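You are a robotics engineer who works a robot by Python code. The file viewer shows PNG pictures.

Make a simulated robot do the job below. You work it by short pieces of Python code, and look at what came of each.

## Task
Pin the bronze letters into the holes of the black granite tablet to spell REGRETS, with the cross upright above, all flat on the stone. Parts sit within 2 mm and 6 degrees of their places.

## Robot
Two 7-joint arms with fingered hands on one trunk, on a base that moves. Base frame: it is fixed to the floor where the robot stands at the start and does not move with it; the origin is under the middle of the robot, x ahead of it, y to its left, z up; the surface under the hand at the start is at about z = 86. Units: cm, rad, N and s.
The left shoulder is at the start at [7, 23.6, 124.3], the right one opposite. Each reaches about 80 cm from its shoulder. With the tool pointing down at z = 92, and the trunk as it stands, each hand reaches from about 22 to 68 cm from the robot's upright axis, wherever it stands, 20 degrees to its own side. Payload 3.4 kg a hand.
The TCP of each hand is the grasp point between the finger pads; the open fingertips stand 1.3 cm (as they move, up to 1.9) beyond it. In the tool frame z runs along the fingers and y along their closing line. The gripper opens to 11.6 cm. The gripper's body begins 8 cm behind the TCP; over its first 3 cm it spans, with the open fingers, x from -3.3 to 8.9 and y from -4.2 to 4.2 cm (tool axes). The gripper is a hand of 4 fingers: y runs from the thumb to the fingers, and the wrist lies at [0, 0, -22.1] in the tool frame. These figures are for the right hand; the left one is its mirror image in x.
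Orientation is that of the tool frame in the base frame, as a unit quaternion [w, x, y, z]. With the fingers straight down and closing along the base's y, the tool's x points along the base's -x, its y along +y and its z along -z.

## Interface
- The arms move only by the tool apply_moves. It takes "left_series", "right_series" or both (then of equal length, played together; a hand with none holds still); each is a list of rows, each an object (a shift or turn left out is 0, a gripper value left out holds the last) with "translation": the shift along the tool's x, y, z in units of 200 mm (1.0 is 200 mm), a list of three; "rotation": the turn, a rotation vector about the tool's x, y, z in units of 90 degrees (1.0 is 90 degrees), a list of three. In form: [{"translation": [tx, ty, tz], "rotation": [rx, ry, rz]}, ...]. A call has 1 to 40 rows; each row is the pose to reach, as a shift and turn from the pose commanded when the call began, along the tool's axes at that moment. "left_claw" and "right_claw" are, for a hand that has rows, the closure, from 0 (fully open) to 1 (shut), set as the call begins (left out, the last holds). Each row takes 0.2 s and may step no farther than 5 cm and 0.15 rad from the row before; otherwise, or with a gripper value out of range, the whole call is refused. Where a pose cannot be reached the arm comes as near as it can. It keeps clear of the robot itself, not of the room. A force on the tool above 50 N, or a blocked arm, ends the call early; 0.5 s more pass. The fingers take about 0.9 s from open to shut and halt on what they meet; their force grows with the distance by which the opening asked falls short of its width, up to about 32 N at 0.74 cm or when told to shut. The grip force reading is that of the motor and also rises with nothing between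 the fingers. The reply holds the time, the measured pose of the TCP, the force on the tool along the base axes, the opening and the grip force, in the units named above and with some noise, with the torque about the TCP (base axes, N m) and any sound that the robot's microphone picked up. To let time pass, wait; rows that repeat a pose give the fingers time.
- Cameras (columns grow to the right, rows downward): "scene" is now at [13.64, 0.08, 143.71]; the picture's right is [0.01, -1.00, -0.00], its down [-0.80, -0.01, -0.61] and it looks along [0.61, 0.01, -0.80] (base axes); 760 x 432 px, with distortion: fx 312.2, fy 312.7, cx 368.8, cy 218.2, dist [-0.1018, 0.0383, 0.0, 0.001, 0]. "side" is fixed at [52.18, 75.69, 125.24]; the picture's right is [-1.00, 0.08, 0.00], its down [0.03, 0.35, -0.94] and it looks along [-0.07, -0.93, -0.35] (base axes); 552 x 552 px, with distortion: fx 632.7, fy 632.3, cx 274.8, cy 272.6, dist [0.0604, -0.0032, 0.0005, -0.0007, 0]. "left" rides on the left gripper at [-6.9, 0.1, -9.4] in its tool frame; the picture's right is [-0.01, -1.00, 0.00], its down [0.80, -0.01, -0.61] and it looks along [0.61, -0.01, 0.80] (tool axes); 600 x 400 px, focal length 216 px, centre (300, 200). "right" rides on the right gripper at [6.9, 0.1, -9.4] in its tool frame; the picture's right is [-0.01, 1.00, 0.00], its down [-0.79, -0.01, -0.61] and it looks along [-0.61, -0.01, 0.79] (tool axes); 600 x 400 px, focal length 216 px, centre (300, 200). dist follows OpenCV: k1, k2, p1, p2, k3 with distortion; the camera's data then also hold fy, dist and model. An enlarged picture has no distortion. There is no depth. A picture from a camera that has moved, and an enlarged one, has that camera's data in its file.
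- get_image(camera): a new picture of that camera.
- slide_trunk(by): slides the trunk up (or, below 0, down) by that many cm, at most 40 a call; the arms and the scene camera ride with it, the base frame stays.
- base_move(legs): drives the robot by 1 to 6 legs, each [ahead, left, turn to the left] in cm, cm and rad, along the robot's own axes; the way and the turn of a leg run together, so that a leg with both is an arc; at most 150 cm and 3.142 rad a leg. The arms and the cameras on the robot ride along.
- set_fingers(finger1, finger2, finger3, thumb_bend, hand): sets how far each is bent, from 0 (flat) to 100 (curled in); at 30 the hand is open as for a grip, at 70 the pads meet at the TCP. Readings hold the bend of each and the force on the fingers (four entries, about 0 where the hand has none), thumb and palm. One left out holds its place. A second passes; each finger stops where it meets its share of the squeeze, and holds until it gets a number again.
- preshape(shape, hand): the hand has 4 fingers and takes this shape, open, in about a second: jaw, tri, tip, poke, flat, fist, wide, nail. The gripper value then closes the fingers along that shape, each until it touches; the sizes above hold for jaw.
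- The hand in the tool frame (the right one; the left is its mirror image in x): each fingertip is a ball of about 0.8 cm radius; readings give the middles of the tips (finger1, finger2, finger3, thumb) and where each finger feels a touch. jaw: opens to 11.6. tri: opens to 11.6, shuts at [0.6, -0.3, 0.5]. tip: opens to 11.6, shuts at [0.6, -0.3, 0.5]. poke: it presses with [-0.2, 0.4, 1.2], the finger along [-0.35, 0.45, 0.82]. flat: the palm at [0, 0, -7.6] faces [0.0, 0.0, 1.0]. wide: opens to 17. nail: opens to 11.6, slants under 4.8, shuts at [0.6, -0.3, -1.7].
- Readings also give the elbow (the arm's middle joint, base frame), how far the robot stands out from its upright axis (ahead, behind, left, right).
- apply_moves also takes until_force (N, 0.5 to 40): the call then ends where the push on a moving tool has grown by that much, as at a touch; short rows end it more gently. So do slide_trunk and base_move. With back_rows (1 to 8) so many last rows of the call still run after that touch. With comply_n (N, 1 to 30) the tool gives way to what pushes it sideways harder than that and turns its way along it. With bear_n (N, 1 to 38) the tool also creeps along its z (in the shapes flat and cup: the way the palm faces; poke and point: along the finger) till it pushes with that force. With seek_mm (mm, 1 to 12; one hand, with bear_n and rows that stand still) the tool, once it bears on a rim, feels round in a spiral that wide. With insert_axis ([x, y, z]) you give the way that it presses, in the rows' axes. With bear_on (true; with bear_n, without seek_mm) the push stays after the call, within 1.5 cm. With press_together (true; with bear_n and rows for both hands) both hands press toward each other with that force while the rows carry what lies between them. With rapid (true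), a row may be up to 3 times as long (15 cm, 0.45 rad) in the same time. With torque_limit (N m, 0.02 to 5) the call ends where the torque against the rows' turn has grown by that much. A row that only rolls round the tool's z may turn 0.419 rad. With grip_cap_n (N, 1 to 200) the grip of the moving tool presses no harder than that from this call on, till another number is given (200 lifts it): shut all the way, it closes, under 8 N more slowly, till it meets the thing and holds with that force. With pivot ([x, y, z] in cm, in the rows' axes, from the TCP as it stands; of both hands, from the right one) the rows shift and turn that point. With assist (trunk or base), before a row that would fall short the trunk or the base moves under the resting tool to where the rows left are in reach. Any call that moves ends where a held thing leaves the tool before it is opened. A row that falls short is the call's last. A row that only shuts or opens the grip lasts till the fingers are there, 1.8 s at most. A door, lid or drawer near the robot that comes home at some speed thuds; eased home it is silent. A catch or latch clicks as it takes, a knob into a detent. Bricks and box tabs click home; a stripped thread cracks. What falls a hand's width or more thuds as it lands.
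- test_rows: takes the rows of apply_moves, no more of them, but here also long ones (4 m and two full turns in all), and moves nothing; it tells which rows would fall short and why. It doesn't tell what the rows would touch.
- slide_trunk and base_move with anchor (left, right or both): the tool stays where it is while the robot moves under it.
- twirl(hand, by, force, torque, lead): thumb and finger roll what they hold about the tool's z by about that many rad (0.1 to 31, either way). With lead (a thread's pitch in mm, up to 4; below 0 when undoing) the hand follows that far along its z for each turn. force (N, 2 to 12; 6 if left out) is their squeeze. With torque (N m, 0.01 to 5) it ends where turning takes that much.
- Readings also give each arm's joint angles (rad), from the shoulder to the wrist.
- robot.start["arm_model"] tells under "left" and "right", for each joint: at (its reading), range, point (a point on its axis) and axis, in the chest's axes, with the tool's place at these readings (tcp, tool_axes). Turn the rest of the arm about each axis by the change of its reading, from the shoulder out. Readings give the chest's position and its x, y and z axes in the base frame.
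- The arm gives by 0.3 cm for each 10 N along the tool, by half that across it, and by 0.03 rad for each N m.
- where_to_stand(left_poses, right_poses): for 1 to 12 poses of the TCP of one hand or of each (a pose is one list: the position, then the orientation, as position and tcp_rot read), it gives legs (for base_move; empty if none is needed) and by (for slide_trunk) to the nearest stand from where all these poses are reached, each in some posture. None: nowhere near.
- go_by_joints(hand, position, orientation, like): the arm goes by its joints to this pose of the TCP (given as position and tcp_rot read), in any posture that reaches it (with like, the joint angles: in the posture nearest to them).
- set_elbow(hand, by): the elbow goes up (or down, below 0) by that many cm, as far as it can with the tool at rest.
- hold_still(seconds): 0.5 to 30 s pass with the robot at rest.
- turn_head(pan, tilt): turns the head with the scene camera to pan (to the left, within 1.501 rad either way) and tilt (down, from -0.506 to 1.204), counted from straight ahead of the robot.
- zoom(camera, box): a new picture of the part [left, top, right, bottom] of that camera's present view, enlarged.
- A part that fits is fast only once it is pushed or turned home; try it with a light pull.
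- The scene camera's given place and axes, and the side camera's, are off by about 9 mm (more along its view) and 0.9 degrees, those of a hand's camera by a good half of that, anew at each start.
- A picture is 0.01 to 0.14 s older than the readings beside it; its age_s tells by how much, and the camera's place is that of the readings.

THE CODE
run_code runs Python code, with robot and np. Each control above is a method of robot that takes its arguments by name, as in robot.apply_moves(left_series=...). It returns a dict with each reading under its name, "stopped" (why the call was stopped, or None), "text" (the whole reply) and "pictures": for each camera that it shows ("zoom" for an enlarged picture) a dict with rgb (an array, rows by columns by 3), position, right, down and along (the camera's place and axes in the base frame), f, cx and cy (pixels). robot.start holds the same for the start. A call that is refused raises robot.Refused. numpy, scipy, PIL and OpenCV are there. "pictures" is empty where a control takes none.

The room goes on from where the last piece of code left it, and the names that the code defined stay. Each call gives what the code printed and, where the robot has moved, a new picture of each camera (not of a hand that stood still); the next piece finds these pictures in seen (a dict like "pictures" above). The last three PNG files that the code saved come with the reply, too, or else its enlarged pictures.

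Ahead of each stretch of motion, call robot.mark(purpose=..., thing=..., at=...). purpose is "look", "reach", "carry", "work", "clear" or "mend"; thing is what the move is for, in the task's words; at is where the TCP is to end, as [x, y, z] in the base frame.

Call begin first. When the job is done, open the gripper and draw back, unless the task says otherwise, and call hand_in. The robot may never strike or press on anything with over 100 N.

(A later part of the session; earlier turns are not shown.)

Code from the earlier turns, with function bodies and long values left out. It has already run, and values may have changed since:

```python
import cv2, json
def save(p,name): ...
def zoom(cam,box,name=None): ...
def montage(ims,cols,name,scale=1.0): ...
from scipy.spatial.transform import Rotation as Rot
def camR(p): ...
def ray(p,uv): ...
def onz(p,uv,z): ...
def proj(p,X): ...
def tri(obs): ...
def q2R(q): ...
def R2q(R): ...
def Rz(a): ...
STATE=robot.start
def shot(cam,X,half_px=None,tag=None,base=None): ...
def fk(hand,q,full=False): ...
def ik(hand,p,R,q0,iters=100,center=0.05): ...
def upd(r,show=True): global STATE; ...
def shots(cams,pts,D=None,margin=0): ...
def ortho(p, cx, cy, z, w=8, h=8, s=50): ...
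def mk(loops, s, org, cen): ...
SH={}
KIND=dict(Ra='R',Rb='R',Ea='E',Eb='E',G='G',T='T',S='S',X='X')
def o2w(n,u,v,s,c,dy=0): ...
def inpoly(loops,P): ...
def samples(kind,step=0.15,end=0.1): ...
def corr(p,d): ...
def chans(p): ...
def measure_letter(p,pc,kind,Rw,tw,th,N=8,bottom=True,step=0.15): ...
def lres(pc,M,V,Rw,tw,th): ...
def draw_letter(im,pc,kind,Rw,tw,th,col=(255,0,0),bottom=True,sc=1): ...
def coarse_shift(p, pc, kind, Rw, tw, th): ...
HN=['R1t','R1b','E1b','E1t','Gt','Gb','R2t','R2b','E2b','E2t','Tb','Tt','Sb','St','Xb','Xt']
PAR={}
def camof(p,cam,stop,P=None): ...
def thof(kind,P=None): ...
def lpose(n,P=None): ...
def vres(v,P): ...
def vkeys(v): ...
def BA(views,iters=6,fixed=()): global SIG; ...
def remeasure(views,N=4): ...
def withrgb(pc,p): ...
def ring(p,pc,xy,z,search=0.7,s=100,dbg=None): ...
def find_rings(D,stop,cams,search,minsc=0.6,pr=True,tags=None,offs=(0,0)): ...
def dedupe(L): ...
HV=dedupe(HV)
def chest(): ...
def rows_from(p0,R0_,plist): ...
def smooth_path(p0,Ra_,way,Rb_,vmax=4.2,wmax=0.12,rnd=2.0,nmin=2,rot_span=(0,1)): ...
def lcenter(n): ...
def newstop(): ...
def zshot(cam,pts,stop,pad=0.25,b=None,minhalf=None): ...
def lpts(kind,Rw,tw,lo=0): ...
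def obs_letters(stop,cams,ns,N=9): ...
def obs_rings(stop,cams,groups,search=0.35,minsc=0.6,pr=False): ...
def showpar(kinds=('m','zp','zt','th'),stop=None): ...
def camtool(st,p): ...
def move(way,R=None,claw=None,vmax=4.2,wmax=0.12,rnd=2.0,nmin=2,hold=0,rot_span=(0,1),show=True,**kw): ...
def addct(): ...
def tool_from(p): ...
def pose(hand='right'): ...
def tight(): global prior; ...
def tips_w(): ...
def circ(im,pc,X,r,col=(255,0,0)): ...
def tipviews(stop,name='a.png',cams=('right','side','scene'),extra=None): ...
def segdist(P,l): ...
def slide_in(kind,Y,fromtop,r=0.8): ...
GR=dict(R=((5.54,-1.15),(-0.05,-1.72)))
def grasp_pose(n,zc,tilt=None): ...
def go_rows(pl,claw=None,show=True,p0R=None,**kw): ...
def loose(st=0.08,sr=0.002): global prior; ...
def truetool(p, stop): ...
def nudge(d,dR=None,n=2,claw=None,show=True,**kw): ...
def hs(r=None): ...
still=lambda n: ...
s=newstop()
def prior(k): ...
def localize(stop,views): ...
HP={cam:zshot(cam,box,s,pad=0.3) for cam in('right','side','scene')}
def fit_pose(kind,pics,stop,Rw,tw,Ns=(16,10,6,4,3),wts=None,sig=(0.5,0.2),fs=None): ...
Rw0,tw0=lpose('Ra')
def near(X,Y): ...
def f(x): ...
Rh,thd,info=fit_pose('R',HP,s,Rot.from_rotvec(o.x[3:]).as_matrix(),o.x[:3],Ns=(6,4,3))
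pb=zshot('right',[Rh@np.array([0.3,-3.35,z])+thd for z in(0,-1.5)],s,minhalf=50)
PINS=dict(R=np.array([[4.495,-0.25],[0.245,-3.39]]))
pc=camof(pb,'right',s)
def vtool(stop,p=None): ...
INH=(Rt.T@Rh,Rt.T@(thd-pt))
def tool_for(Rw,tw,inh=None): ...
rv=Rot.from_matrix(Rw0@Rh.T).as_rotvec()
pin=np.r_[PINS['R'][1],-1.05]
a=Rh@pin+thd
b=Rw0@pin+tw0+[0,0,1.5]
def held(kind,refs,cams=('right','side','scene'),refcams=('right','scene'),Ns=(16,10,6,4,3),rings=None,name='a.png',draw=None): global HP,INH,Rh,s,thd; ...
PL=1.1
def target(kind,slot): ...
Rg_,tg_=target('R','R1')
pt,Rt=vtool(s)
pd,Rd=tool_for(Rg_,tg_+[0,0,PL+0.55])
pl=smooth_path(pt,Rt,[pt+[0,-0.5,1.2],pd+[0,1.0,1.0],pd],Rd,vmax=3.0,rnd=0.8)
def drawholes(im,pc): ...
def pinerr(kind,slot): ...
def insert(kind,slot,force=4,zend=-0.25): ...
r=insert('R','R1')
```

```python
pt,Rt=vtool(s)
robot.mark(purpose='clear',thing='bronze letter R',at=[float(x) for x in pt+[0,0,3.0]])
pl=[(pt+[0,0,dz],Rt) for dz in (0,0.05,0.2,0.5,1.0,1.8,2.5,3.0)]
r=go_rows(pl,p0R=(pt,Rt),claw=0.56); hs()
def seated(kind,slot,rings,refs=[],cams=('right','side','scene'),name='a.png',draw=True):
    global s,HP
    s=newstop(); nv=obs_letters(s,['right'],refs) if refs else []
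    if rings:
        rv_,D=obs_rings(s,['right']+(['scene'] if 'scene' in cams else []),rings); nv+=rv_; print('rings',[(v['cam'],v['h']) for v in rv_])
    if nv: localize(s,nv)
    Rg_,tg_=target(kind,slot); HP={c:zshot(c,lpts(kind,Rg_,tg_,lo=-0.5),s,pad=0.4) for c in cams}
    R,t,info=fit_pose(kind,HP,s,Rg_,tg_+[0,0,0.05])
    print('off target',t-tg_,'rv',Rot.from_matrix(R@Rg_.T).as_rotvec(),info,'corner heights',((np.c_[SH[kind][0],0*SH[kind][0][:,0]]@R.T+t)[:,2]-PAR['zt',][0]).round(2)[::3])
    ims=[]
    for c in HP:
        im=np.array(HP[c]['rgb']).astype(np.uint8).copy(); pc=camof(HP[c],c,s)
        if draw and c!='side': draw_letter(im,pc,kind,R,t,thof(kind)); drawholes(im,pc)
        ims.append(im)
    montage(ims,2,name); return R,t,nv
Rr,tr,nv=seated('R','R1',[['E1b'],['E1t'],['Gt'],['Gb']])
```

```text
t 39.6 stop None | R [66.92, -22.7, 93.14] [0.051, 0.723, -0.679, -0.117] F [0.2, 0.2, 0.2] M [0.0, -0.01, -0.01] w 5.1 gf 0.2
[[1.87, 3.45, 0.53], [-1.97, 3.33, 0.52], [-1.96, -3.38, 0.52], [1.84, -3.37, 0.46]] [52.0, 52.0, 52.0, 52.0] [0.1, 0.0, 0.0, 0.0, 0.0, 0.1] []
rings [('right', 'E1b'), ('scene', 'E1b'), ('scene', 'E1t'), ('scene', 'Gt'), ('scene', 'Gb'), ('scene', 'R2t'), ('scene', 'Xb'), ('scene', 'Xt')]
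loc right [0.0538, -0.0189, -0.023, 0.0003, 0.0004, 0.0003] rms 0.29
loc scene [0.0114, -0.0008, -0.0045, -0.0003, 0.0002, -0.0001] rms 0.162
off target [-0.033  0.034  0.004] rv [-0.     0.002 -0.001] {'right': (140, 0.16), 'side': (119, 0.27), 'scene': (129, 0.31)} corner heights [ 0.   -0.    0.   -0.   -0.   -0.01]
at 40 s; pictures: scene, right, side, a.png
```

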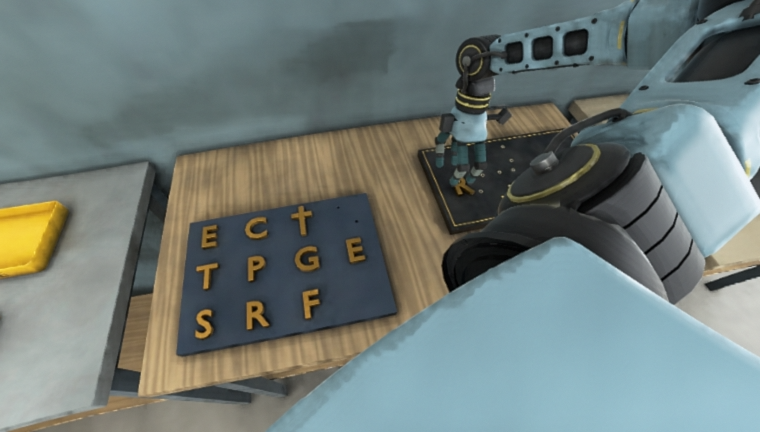

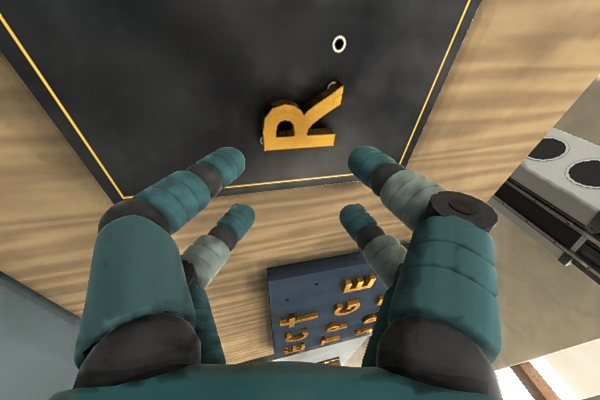

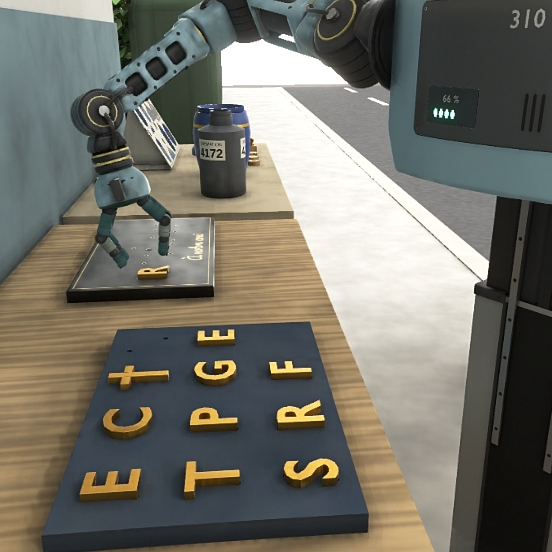

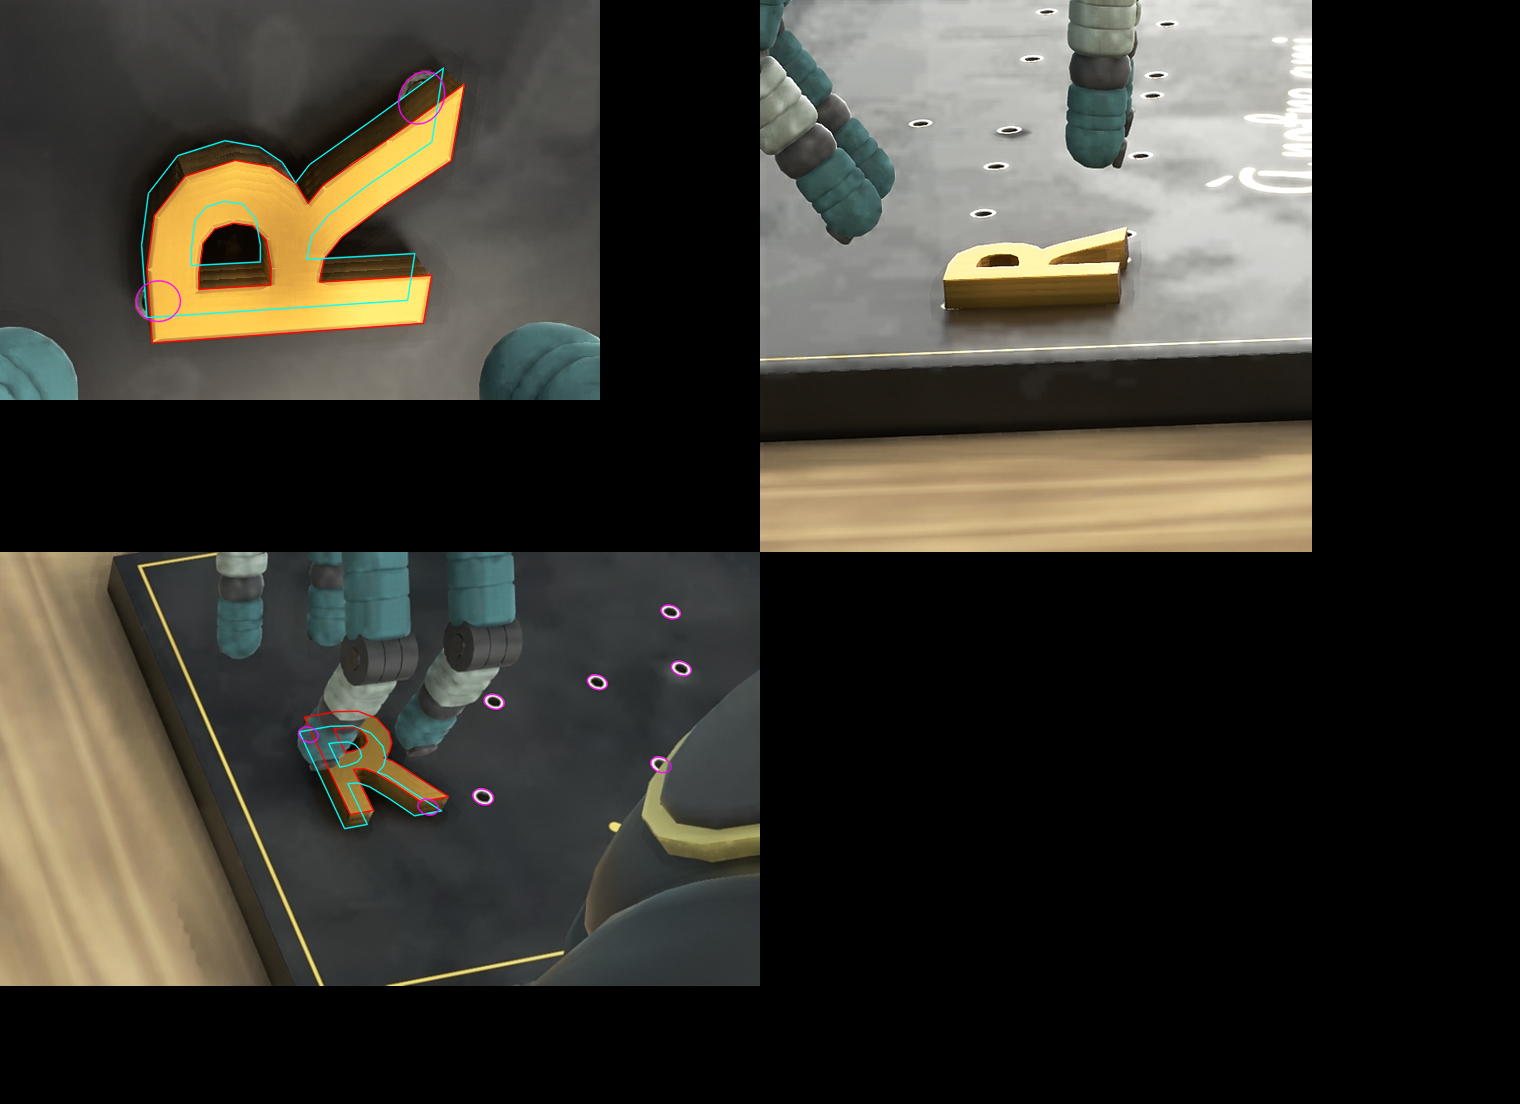

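```python
KIND['R1']='R'; PAR['L','R1']=np.r_[tr[:2],Rot.from_matrix(Rr).as_rotvec()[2]]
print(SH['S'][0][np.argsort(SH['S'][0][:,0])[[0,1,2,-3,-2,-1]]])
def centroid(kind):
    g=np.mgrid[-.5:7.5:.03,-5:3:.03].reshape(2,-1).T; m=inpoly(SH[kind],g); return g[m].mean(0),m.sum()*.0009
for k in SH: print(k,centroid(k))
GR['S']=((5.66,-1.47),(-0.8,-1.43))
def approach(n,hz=2.5,via=None,claw=0.45,tilt=None,zmid=94.5,test=True):
    pg,Rg=grasp_pose(n,88.8,tilt); pt,Rt=vtool(s); ph=pg+[0,0,hz]
    a=pt+(ph-pt)*0.08; a[2]=zmid; b=pt+(ph-pt)*0.93; b[2]=zmid
    pl=smooth_path(pt,Rt,[a]+(via or [])+[b,ph],Rg,vmax=4.5,rnd=1.5,rot_span=(0,0.85))
    t=robot.test_rows(right_series=rows_from(pt,Rt,pl))['text']; print(len(pl),t[:300])
    if not t.startswith('every row'): return None
    robot.mark(purpose='reach',thing='bronze '+('cross' if KIND[n]=='X' else 'letter '+KIND[n]),at=[float(x) for x in pg])
    r=go_rows(pl,p0R=(pt,Rt),claw=claw); hs(); print(r['right_elbow'],r['right_joint angles']); return r
def look_src(n,refs,cams=('right',)):
    global s
    s=newstop(); nv=obs_letters(s,cams,refs); localize(s,nv); pt,Rt=vtool(s); return nv,pt,Rt
r=approach('S')
if r:
    nv,pt,Rt=look_src('S',['S','Rb','T']); pg,Rg=grasp_pose('S',88.8); print('err',pt-pg,Rot.from_matrix(Rt@Rg.T).as_rotvec())
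```

```text
[[ 0.006 -1.447]
 [ 0.057 -0.945]
 [ 0.188 -2.173]
 [ 4.725 -2.236]
 [ 4.839 -1.869]
 [ 4.874 -1.503]]
R (array([ 2.408, -1.424]), np.float64(9.9576))
G (array([ 2.296, -2.3  ]), np.float64(10.5975))
S (array([ 2.41 , -1.401]), np.float64(7.4916))
E (array([ 2.349, -1.189]), np.float64(8.9046))
T (array([ 3.096, -0.005]), np.float64(6.7932))
X (array([3.785, 0.004]), np.float64(9.8082))
16 every row is in reach
right fingertips at the last pose, as now bent (base frame): [[42.3, 28.6, 91.3], [42.4, 32.4, 91.5], [49.0, 32.4, 91.5], [49.1, 28.7, 91.3]]
t 44.1 stop None | R [45.88, 30.36, 91.78] [-0.019, 0.708, -0.706, -0.018] F [0.6, -1.1, 0.2] M [0.0, -0.06, -0.02] w 6.34 gf 0.0
[[1.89, 4.04, 0.55], [-1.9, 4.02, 0.55], [-1.99, -3.98, 0.57], [1.79, -3.9, 0.48]] [48.0, 48.0, 48.0, 48.0] [0.0, 0.0, 0.0, 0.0, 0.0, 0.0] []
[54.35, -0.32, 110.37] [0.995, 0.126, -1.292, 1.593, -2.169, 1.698, 1.934]
right S [11. 13.] 0.96 124 | right T [12.  9.] 0.95 149 | 
loc right [-0.1064, -0.1028, -0.0708, 0.0005, -0.0005, 0.0003] rms 0.187
err [ 0.044 -0.214  2.368] [-0.002 -0.     0.004]
at 44 s; pictures: scene, right, side, 369_zoom.png, 370_zoom.png
```

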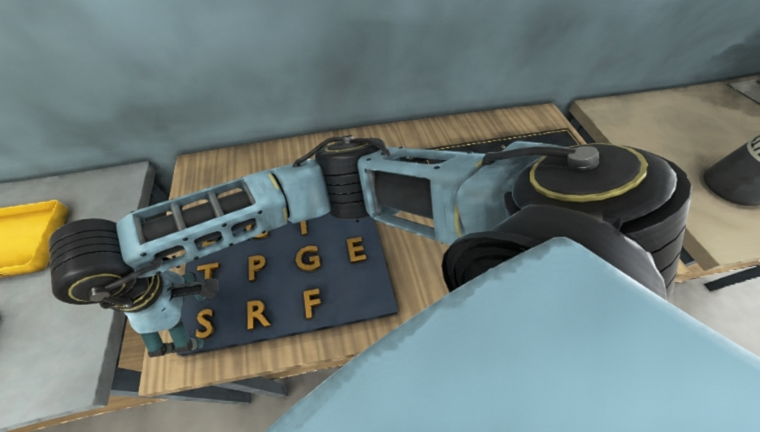

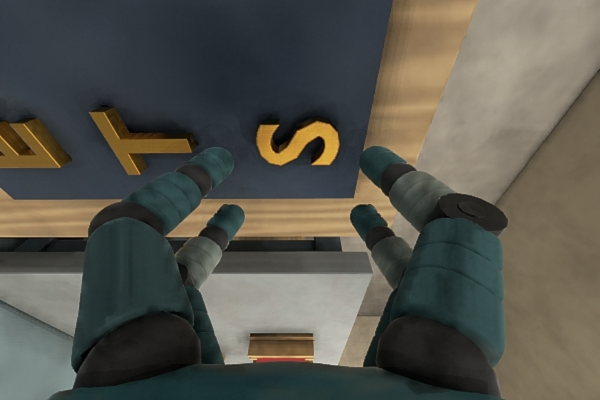

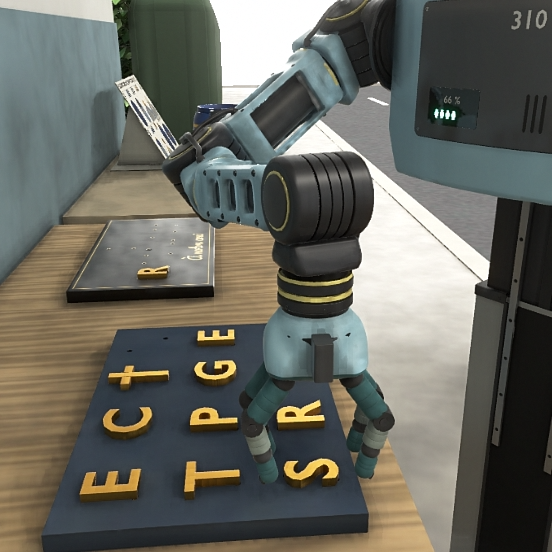

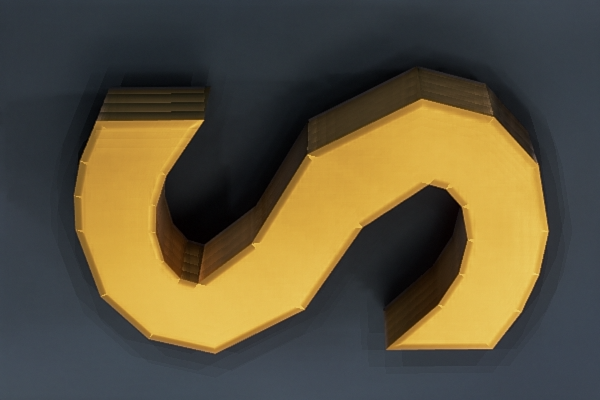

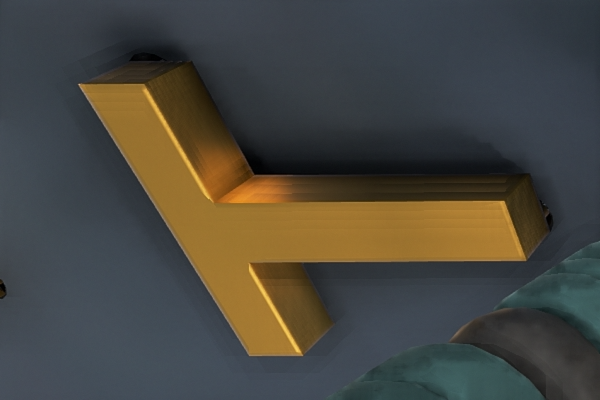

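```python
b=robot.get_image(camera='right')['pictures']['right']; pc=camof(b,'right',s)
print([onz(pc,uv,88.0) for uv in [(357,198),(368,140),(393,5)]], pg, np.array(STATE['right_fingertips'])@Rg.T+pg)
z=zoom('right',[330,120,430,187],'a.png')
z2=zshot('side',tips_w(),s,pad=0.5); save(z2,'b.png')
```

```text
[array([41.463, 33.551, 88.   ]), array([41.553, 28.874, 88.   ]), array([41.698, 22.666, 88.   ])] [45.873 30.621 89.408] [[41.828 28.774 88.76 ]
 [41.858 32.558 88.958]
 [49.858 32.628 88.943]
 [49.768 28.849 88.835]]
at 44 s; pictures: a.png, b.png
```

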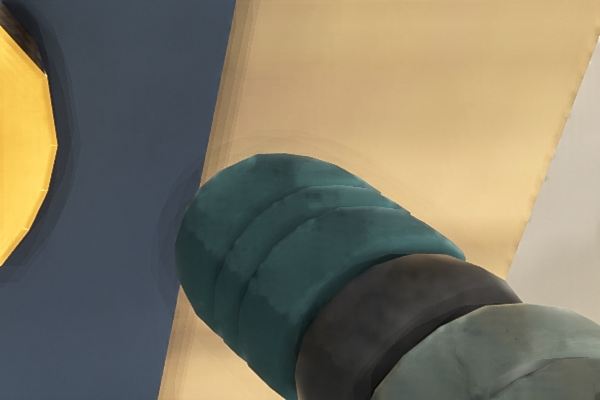

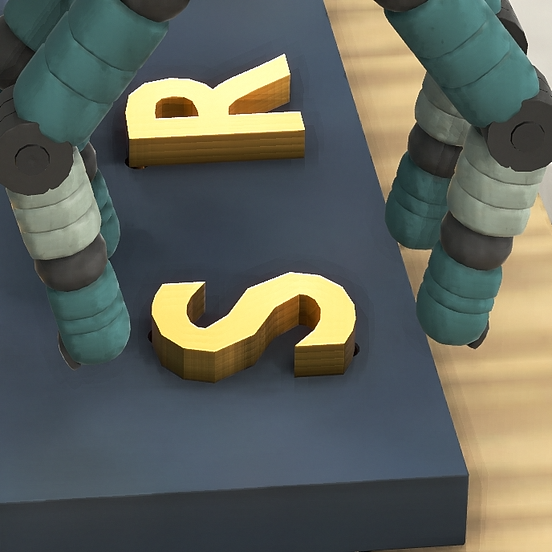

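```python
def descend(n,gain=0.7,claw=None,tilt=None,zc=88.8,first=0.35):
    pg,Rg=grasp_pose(n,zc,tilt); pt,Rt=vtool(s); e=pg-pt; tgt=pt+np.r_[e[:2]*gain,e[2]]; h=-e[2]
    hs_=list(np.arange(h-0.15,0.5,-first))+list(np.arange(0.35,-0.45,-0.1))
    pl=[]
    for i,hh in enumerate(hs_):
        f_=min(1,(i+1)/3); pl.append((np.r_[pt[:2]+(tgt-pt)[:2]*f_,pg[2]+hh],Rot.from_rotvec(Rot.from_matrix(Rg@Rt.T).as_rotvec()*f_).as_matrix()@Rt))
    r=go_rows(pl,p0R=(pt,Rt),until_force=2.5,claw=claw); hs(); return r
r=descend('S',claw=0.52)
nv,pt,Rt=look_src('S',['S','T']); pg,Rg=grasp_pose('S',88.8); print('err',pt-pg,Rot.from_matrix(Rt@Rg.T).as_rotvec())
def tips_w():
    p,R=vtool(s); return np.array(STATE['right_fingertips'])@R.T+p
print(tips_w()); tipviews(s,cams=('right','side'))
```

```text
t 47.2 stop stopped in row 13 (right hand): the force on the tool changed by as much as was asked; the commanded pose now lies on the row's line, as far along as the tool got | R [45.71, 30.68, 89.45] [-0.019, 0.708, -0.706, -0.018] F [0.1, -0.4, -0.3] M [0.02, 0.0, 0.02] w 5.56 gf 0.0
[[1.86, 3.58, 0.48], [-1.86, 3.49, 0.48], [-1.89, -3.6, 0.52], [1.75, -3.61, 0.38]] [51.0, 51.0, 51.0, 50.0] [0.0, 0.1, 0.0, 0.0, 0.0, 0.1] []
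right S [ 1. -5.] 0.98 127 | right T [-2. -4.] 0.98 150 | 
loc right [-0.0183, 0.0429, 0.0341, -0.0006, 0.0004, 0.0004] rms 0.137
err [-0.022  0.028  0.053] [-0.001  0.001  0.004]
[[42.273 28.811 88.888]
 [42.358 32.526 89.079]
 [49.447 32.569 89.036]
 [49.463 28.927 88.989]]
at 47 s; pictures: scene, right, side, a.png
```

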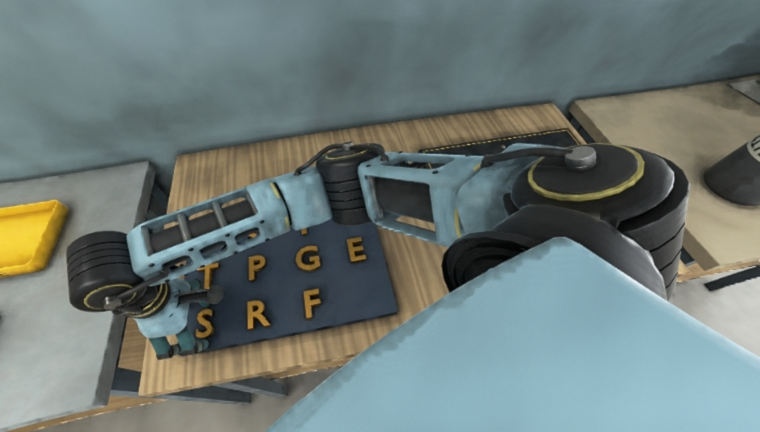

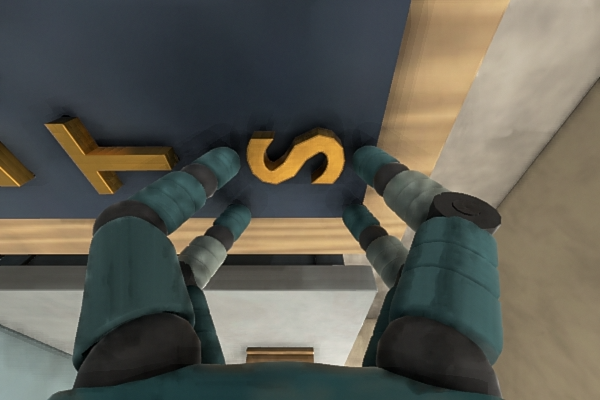

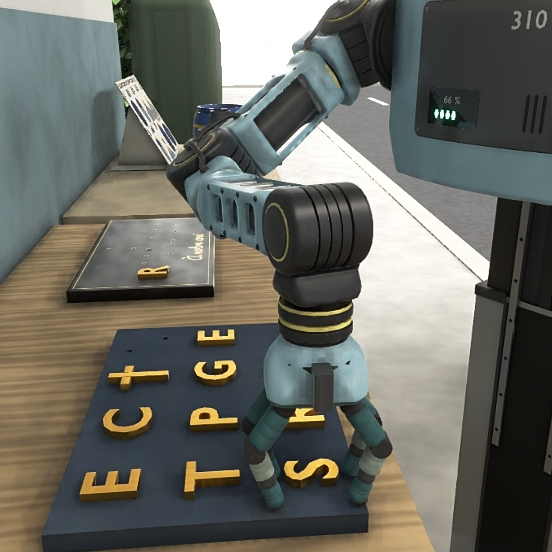

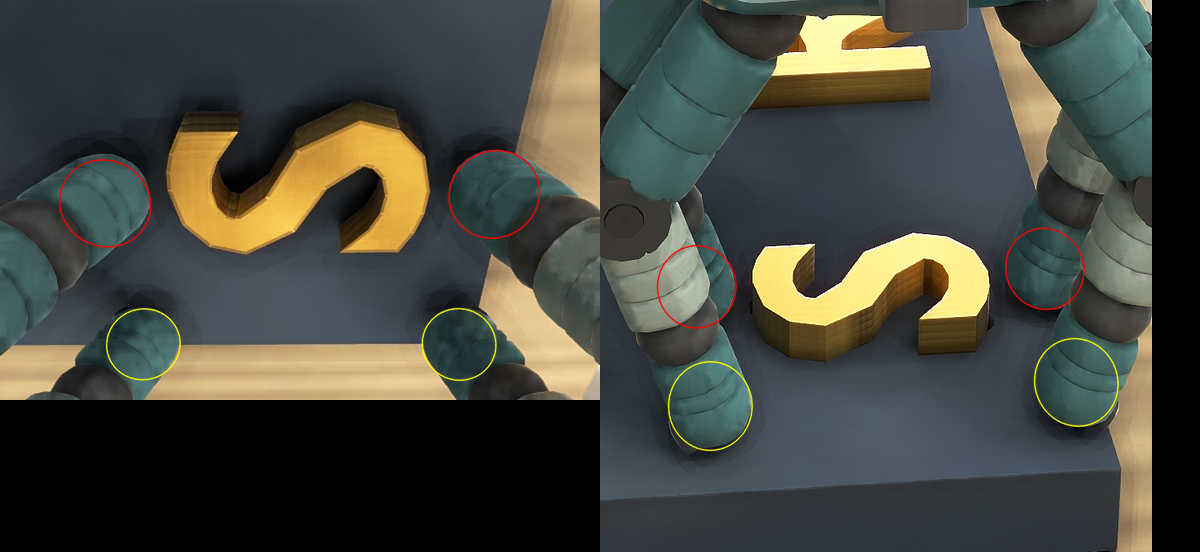

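```python
def shut(cap=14,bear=2.5,claw=1.0,n=5):
    r=upd(robot.apply_moves(right_series=still(2),bear_n=bear))
    r=upd(robot.apply_moves(right_series=still(n),right_claw=claw,grip_cap_n=cap,bear_n=bear)); hs(); return r
def set_inh(n):
    global INH
    p,R=pose(); Rw,tw=lpose(n); INH=(R.T@Rw,R.T@(tw-p))
r=shut(); set_inh('S')
nv=held('S',['T'],cams=('right','side'),refcams=('right',)); print('moved on pad',thd-lpose('S')[1]); print(tips_w())
```

```text
t 47.9 stop None | R [45.7, 30.63, 89.41] [-0.019, 0.708, -0.706, -0.019] F [-0.1, 0.1, 3.1] M [-0.09, 0.07, -0.01] w 5.56 gf 0.0
t 49.5 stop None | R [45.68, 30.67, 89.44] [-0.018, 0.707, -0.707, -0.018] F [-0.7, -1.2, 2.6] M [-0.05, 0.02, -0.03] w 3.4 gf 0.1
[[1.89, 3.2, 0.49], [-1.86, 1.35, 0.49], [-1.87, -1.38, 0.49], [1.87, -3.09, 0.43]] [53.0, 66.0, 66.0, 54.0] [2.4, 0.0, 0.0, 0.0, 1.3, 0.1] ['right_touch: [[2.21, 3.22, 0.99], -, -, [2.16, -3.16, 1.08]]']
right T [-2. -4.] 0.98 152 | 
loc right [0.0157, 0.0512, 0.0133, -0.0005, 0.0002, -0.0] rms 0.104
letter [43.319 30.194 88.002] rv [-0.001 -0.002 -0.   ] {'right': (127, 0.34), 'side': (104, 0.59)} 
 slip in hand [0.071 0.103 0.017] [0.003 0.001 0.004] tool [45.797 30.629 89.461]
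moved on pad [-0.114 -0.008 -0.001]
[[42.599 28.763 88.881]
 [44.445 32.51  89.066]
 [47.175 32.523 89.064]
 [48.889 28.787 88.936]]
at 49 s; pictures: scene, right, side, a.png
```

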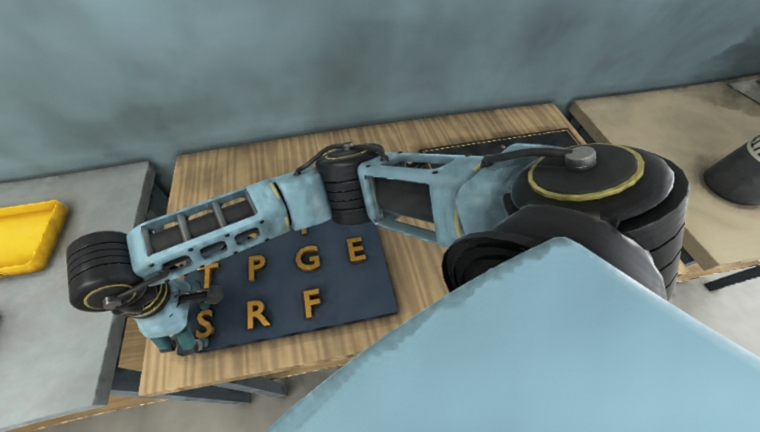

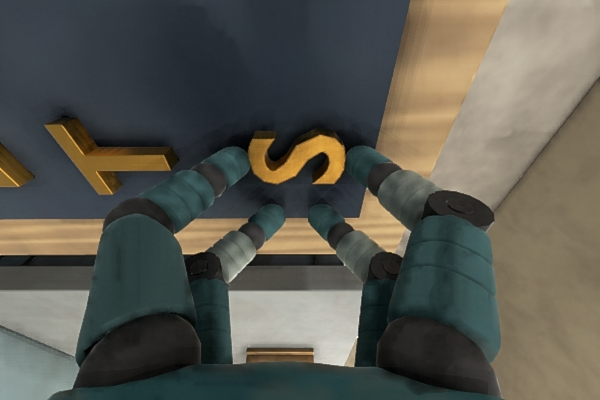

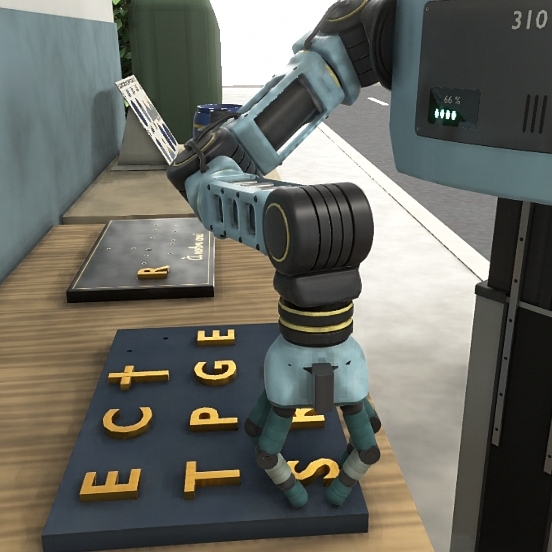

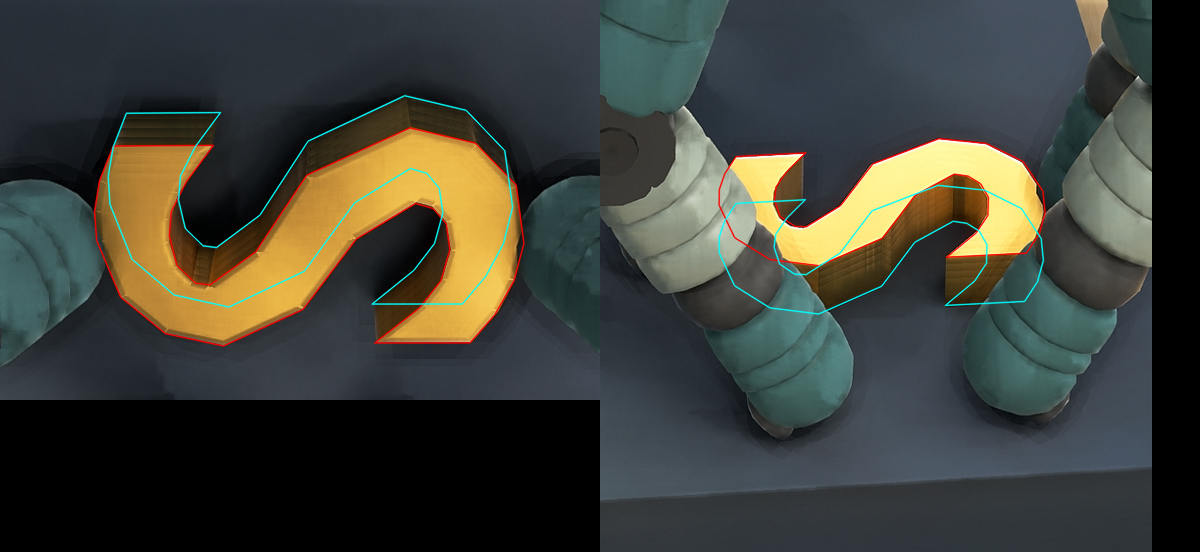

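```python
r=upd(robot.apply_moves(right_series=still(5),bear_n=2.5)); hs()
nv=held('S',['T'],cams=('right','side'),refcams=('right',)); print('moved on pad',thd-lpose('S')[1]); print(tips_w())
```

```text
t 50.8 stop None | R [45.67, 30.63, 89.41] [-0.017, 0.708, -0.706, -0.018] F [0.7, 0.1, 2.8] M [-0.05, 0.09, 0.01] w 2.81 gf 14.4
[[1.95, 2.98, 0.39], [-1.93, 0.46, 0.43], [-1.88, -0.52, 0.44], [1.83, -2.93, 0.42]] [55.0, 71.0, 71.0, 55.0] [15.6, 0.0, 0.0, 0.0, 13.0, 0.1] ['right_touch: [[1.97, 2.57, 0.61], -, -, [1.95, -2.37, 0.38]]']
right T [3. 1.] 0.98 151 | 
loc right [-0.054, -0.0085, 0.0105, 0.0, 0.0, 0.0] rms 0.114
letter [43.278 30.13  88.018] rv [ 0.002 -0.004 -0.007] {'right': (118, 0.33), 'side': (59, 1.15)} 
 slip in hand [ 0.036  0.009 -0.019] [ 0.005 -0.003  0.006] tool [45.759 30.587 89.461]
moved on pad [-0.155 -0.072  0.015]
[[42.779 28.656 88.985]
 [45.296 32.535 89.128]
 [46.276 32.487 89.113]
 [48.689 28.782 88.942]]
at 51 s; pictures: scene, right, side, a.png
```

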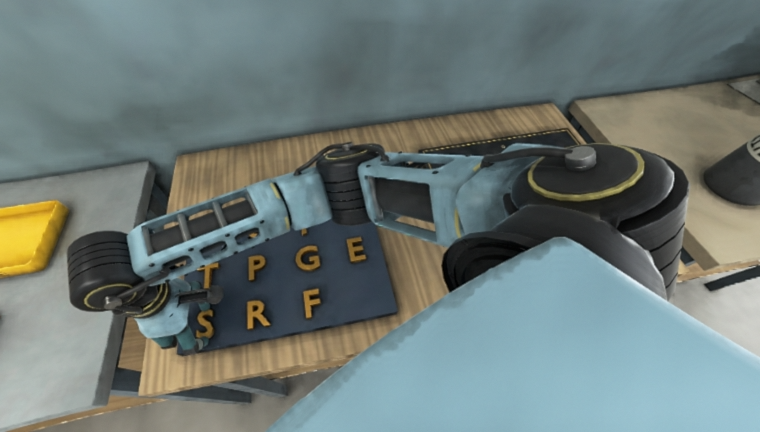

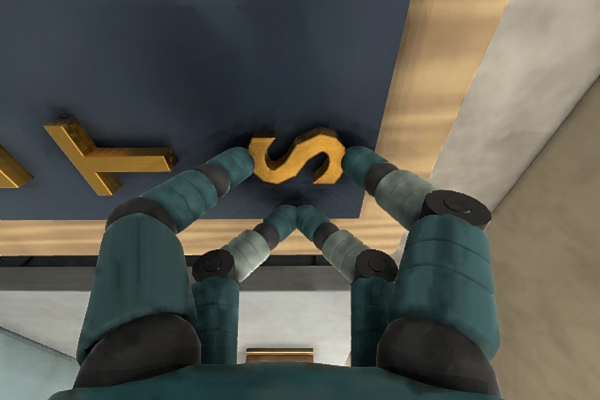

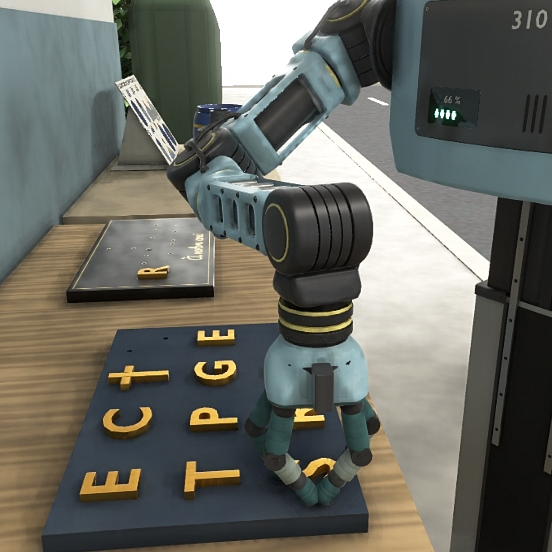

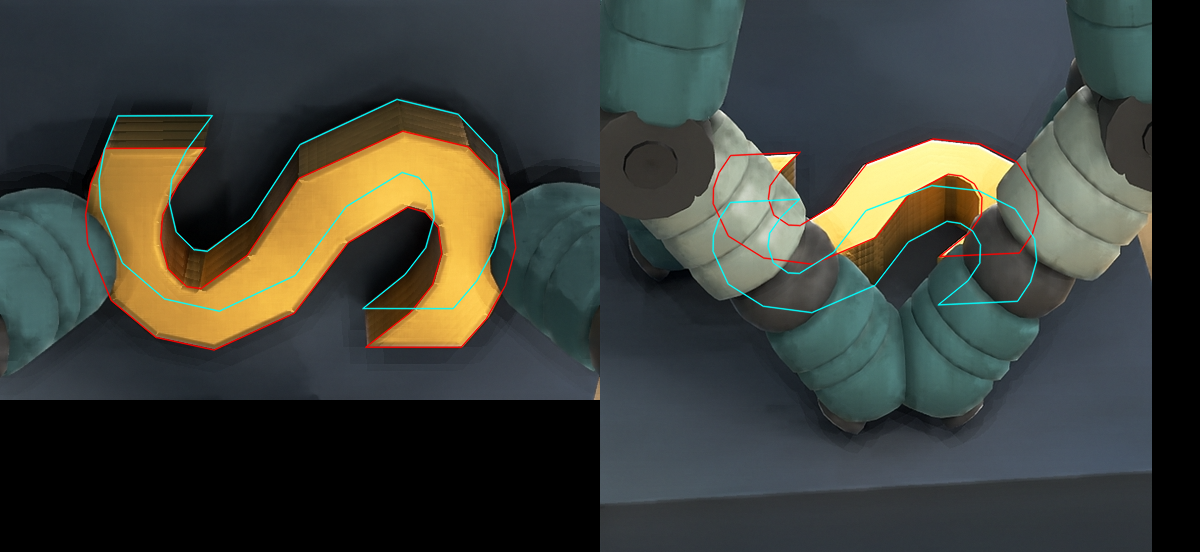

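```python
def lift(kind,dxy=(0,0),zs=(0.1,0.3,0.6,1.0,1.4,1.7,1.85)):
    p0,Ra_=vtool(s)
    robot.mark(purpose='carry',thing='bronze '+('cross' if kind=='X' else 'letter '+kind),at=[float(x) for x in p0+[0,0,zs[-1]]])
    r=go_rows([(p0+np.r_[dxy,dz],Ra_) for dz in zs],p0R=(p0,Ra_)); hs(); return r
# far holes of the tablet from the fixed side camera
rv_,D=obs_rings(s,['side'],[['Tb','Tt','Sb','St'],['E2b','E2t','R2b']],search=0.9,minsc=0.35,pr=True)
save(D['side','Tb'],'b.png')
r=lift('S',(0.02,0))
nv=held('S',['T'],cams=('right','side','scene'),refcams=('right',))
```

```text
17 side Tb R1b [0.305 0.515] 0.4 0.393 0.024
17 side Tb E1t [ 0.001 -0.001] 0.71 0.382 0.007
17 side Tb Gt [ 0.002 -0.001] 0.65 0.377 0.007
17 side Tb Gb [ 0.    -0.008] 0.52 0.382 0.005
17 side Tb R2t [-0.002  0.003] 0.68 0.382 0.005
17 side Tb R2b [ 0.004 -0.003] 0.52 0.388 0.005
17 side Tb E2b [ 0.002 -0.004] 0.58 0.389 0.01
17 side Tb E2t [-0. -0.] 0.57 0.388 0.009
17 side Tb Tb [0.031 0.041] 0.46 0.388 0.008
17 side Tb Tt [ 0.001 -0.005] 0.56 0.389 0.007
17 side Tb Sb [-0.    -0.012] 0.4 0.388 0.007
17 side Tb St [0.052 0.092] 0.45 0.391 0.009
17 side Tb Xb [ 0.004 -0.01 ] 0.68 0.376 0.008
17 side E2b R1b [0.313 0.503] 0.39 0.41 0.022
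17 side E2b E1t [ 0.004 -0.016] 0.68 0.384 0.006
17 side E2b Gt [ 0.007 -0.011] 0.65 0.384 0.004
17 side E2b Gb [ 0.007 -0.014] 0.51 0.382 0.007
17 side E2b R2t [ 0.005 -0.026] 0.72 0.382 0.005
17 side E2b R2b [ 0.012 -0.013] 0.49 0.39 0.009
17 side E2b E2b [ 0.009 -0.023] 0.54 0.388 0.006
17 side E2b E2t [ 0.003 -0.026] 0.59 0.389 0.008
17 side E2b Tb [0.04  0.034] 0.46 0.391 0.008
17 side E2b Tt [ 0.008 -0.02 ] 0.53 0.383 0.007
17 side E2b Sb [ 0.012 -0.027] 0.4 0.387 0.008
17 side E2b St [0.06  0.083] 0.44 0.394 0.013
17 side E2b Xb [ 0.01  -0.033] 0.7 0.376 0.009
t 52.5 stop None | R [45.83, 30.6, 91.06] [-0.02, 0.707, -0.707, -0.018] F [-0.6, 0.6, -0.5] M [-0.01, -0.02, 0.01] w 2.79 gf 14.5
[[1.95, 2.98, 0.39], [-1.93, 0.46, 0.43], [-1.88, -0.52, 0.44], [1.8, -2.82, 0.34]] [55.0, 71.0, 71.0, 55.0] [13.1, 0.0, 0.1, 0.1, 12.7, 0.0] ['right_touch: [[1.89, 2.51, 0.46], -, -, [1.97, -2.27, 0.61]]']
right T [7. 6.] 0.97 153 | 
loc right [-0.062, -0.0683, -0.0434, 0.0006, -0.0006, 0.0006] rms 0.157
letter [43.298 30.156 89.659] rv [ 0.006 -0.007 -0.007] {'right': (114, 0.38), 'side': (55, 0.86), 'scene': (81, 1.51)} 
 slip in hand [-0.004  0.005  0.025] [-0.001 -0.001  0.002] tool [45.775 30.601 91.134]
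at 53 s; pictures: scene, right, side, b.png, a.png
```

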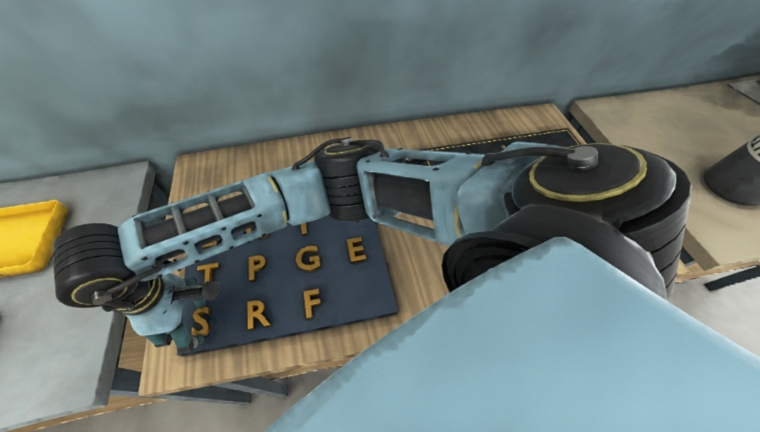

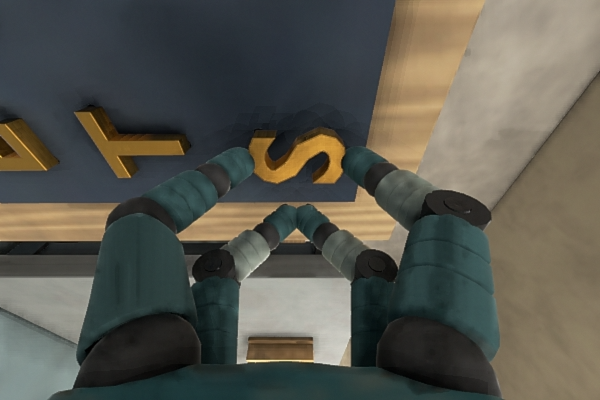

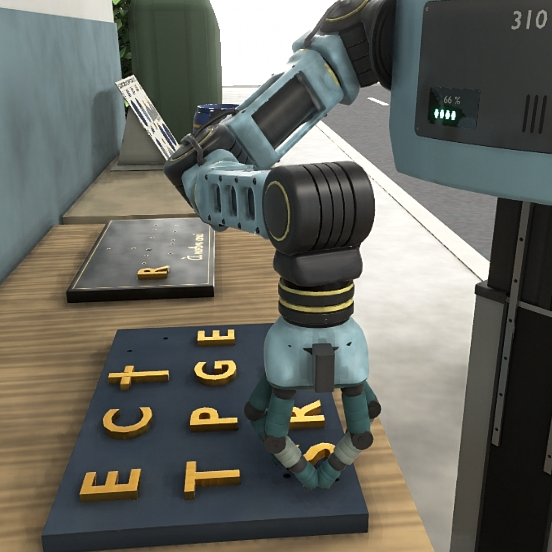

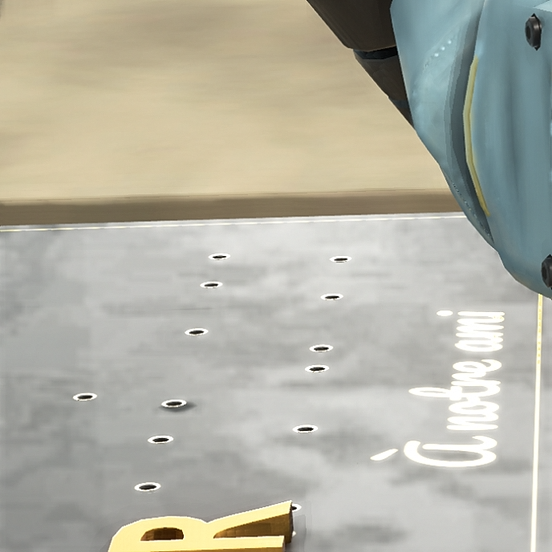

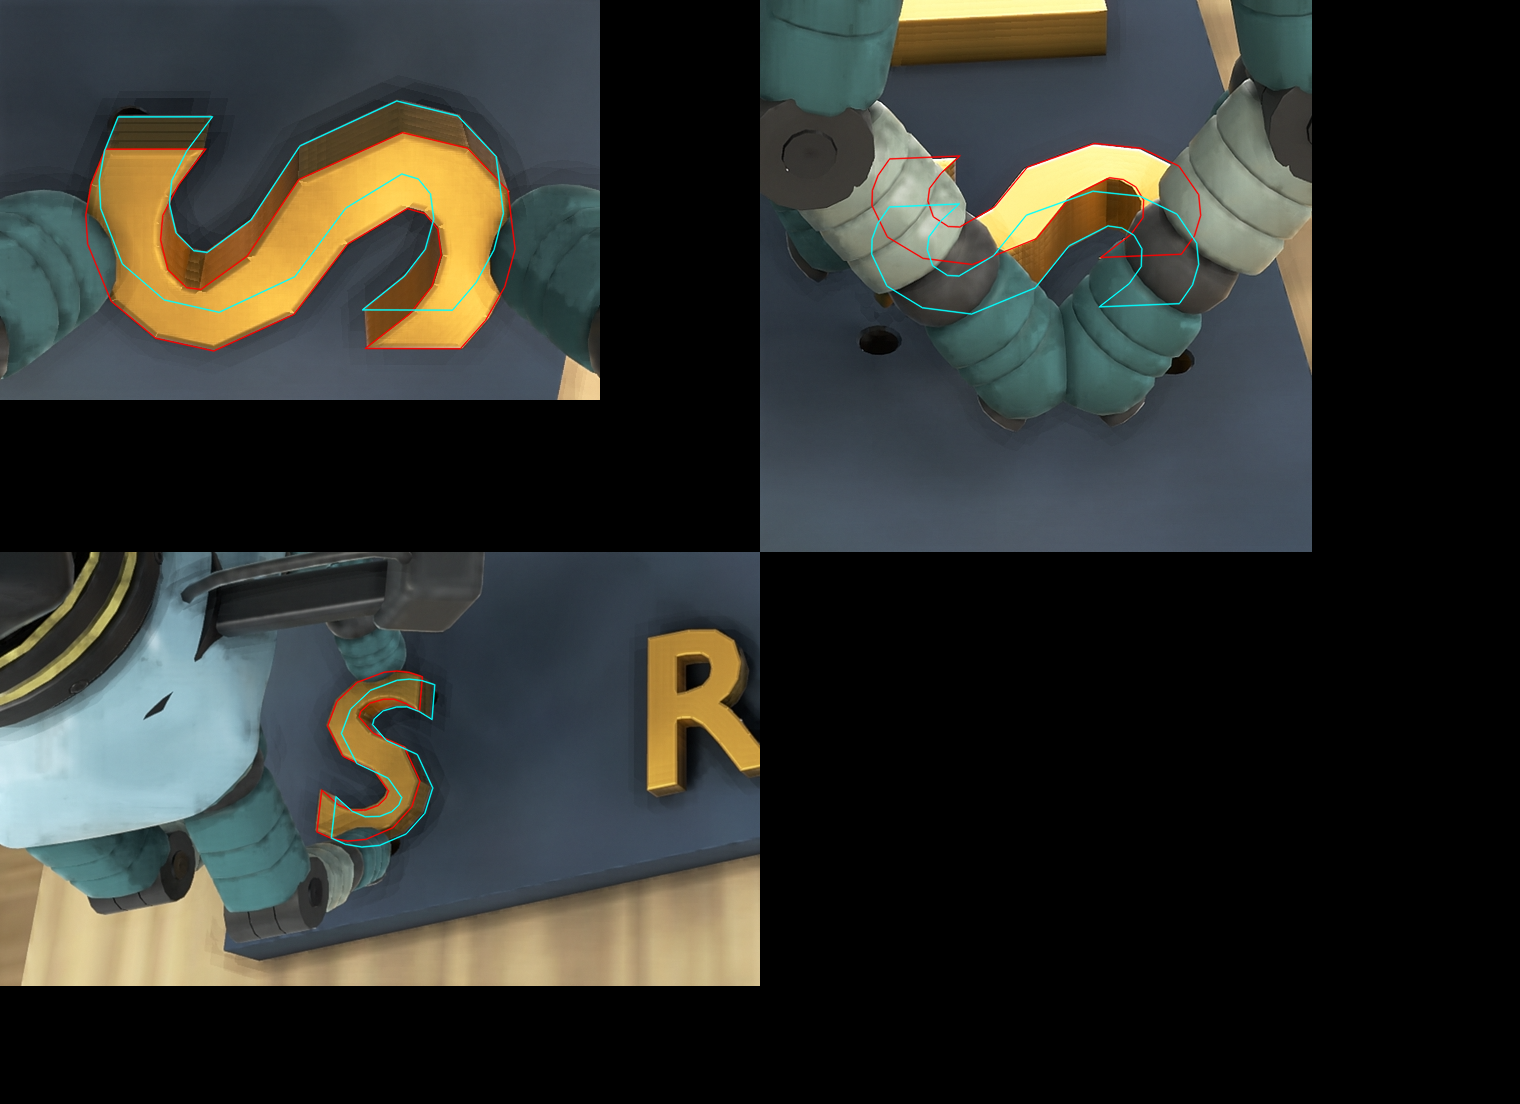

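```python
PAR['H','Tb']+=[0.035,0.04];PAR['H','St']+=[0.055,0.09]
HV+=[v for v in rv_ if v['h'] in('Tb','St','Sb')]
Rw0,tw0=lpose('S'); pc=camof(HP['side'],'side',s)
PINS['S']=np.array([(Rw0.T@(onz(pc,uv,88.0)-tw0))[:2] for uv in [(120,340),(412,361)]]); print(PINS['S'],np.linalg.norm(np.diff(PINS['S'],axis=0)),PAR['H','St']-PAR['H','Sb'],np.linalg.norm(PAR['H','St']-PAR['H','Sb']))
def carry(kind,slot,gap=0.55,zmid=93.6,rot_span=(0.05,0.85)):
    Rg_,tg_=target(kind,slot); print('target',tg_,Rot.from_matrix(Rg_).as_rotvec())
    pt,Rt=vtool(s); pd,Rd=tool_for(Rg_,tg_+[0,0,PL+gap])
    u=(pd-pt)/np.linalg.norm(pd-pt); a=pt+u*0.8; a[2]=zmid; b=pd-u*0.8; b[2]=zmid
    pl=smooth_path(pt,Rt,[a,b,pd],Rd,vmax=4.0,rnd=1.0,rot_span=rot_span)
    t=robot.test_rows(right_series=rows_from(pt,Rt,pl))['text']; print(len(pl),t[:300])
    if not t.startswith('every row'): return None
    robot.mark(purpose='carry',thing='bronze '+('cross' if kind=='X' else 'letter '+kind),at=[float(x) for x in pd])
    r=go_rows(pl,p0R=(pt,Rt)); hs(); print(r['right_elbow'],r['right_joint angles']); return r
r=carry('S','S')
if r: nv=held('S',[],cams=('right','side'),refcams=('right',),rings=[['Tb'],['Tt'],['E2t'],['E2b'],['Sb'],['St'],['Xt'],['Xb','R2t']],draw=drawholes); pinerr('S','S')
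```

```text
[[ 4.585 -1.773]
 [ 0.281 -0.916]] 4.387530457896043 [ 4.331 -0.757] 4.396989074835457
target [ 63.725 -54.145  88.015] [0.    0.    0.024]
26 right hand would fall short: row 11, 12, 13, 14, 15 (row 11: joint 4 at its end (1 is at the shoulder); short by 3.0 cm and 0.0 rad; another posture of the arm reaches the last pose; with assist the robot looks for a place from which the rows are in reach)
right fingertips at the last pose, as now b
at 53 s; pictures: scene, side
```

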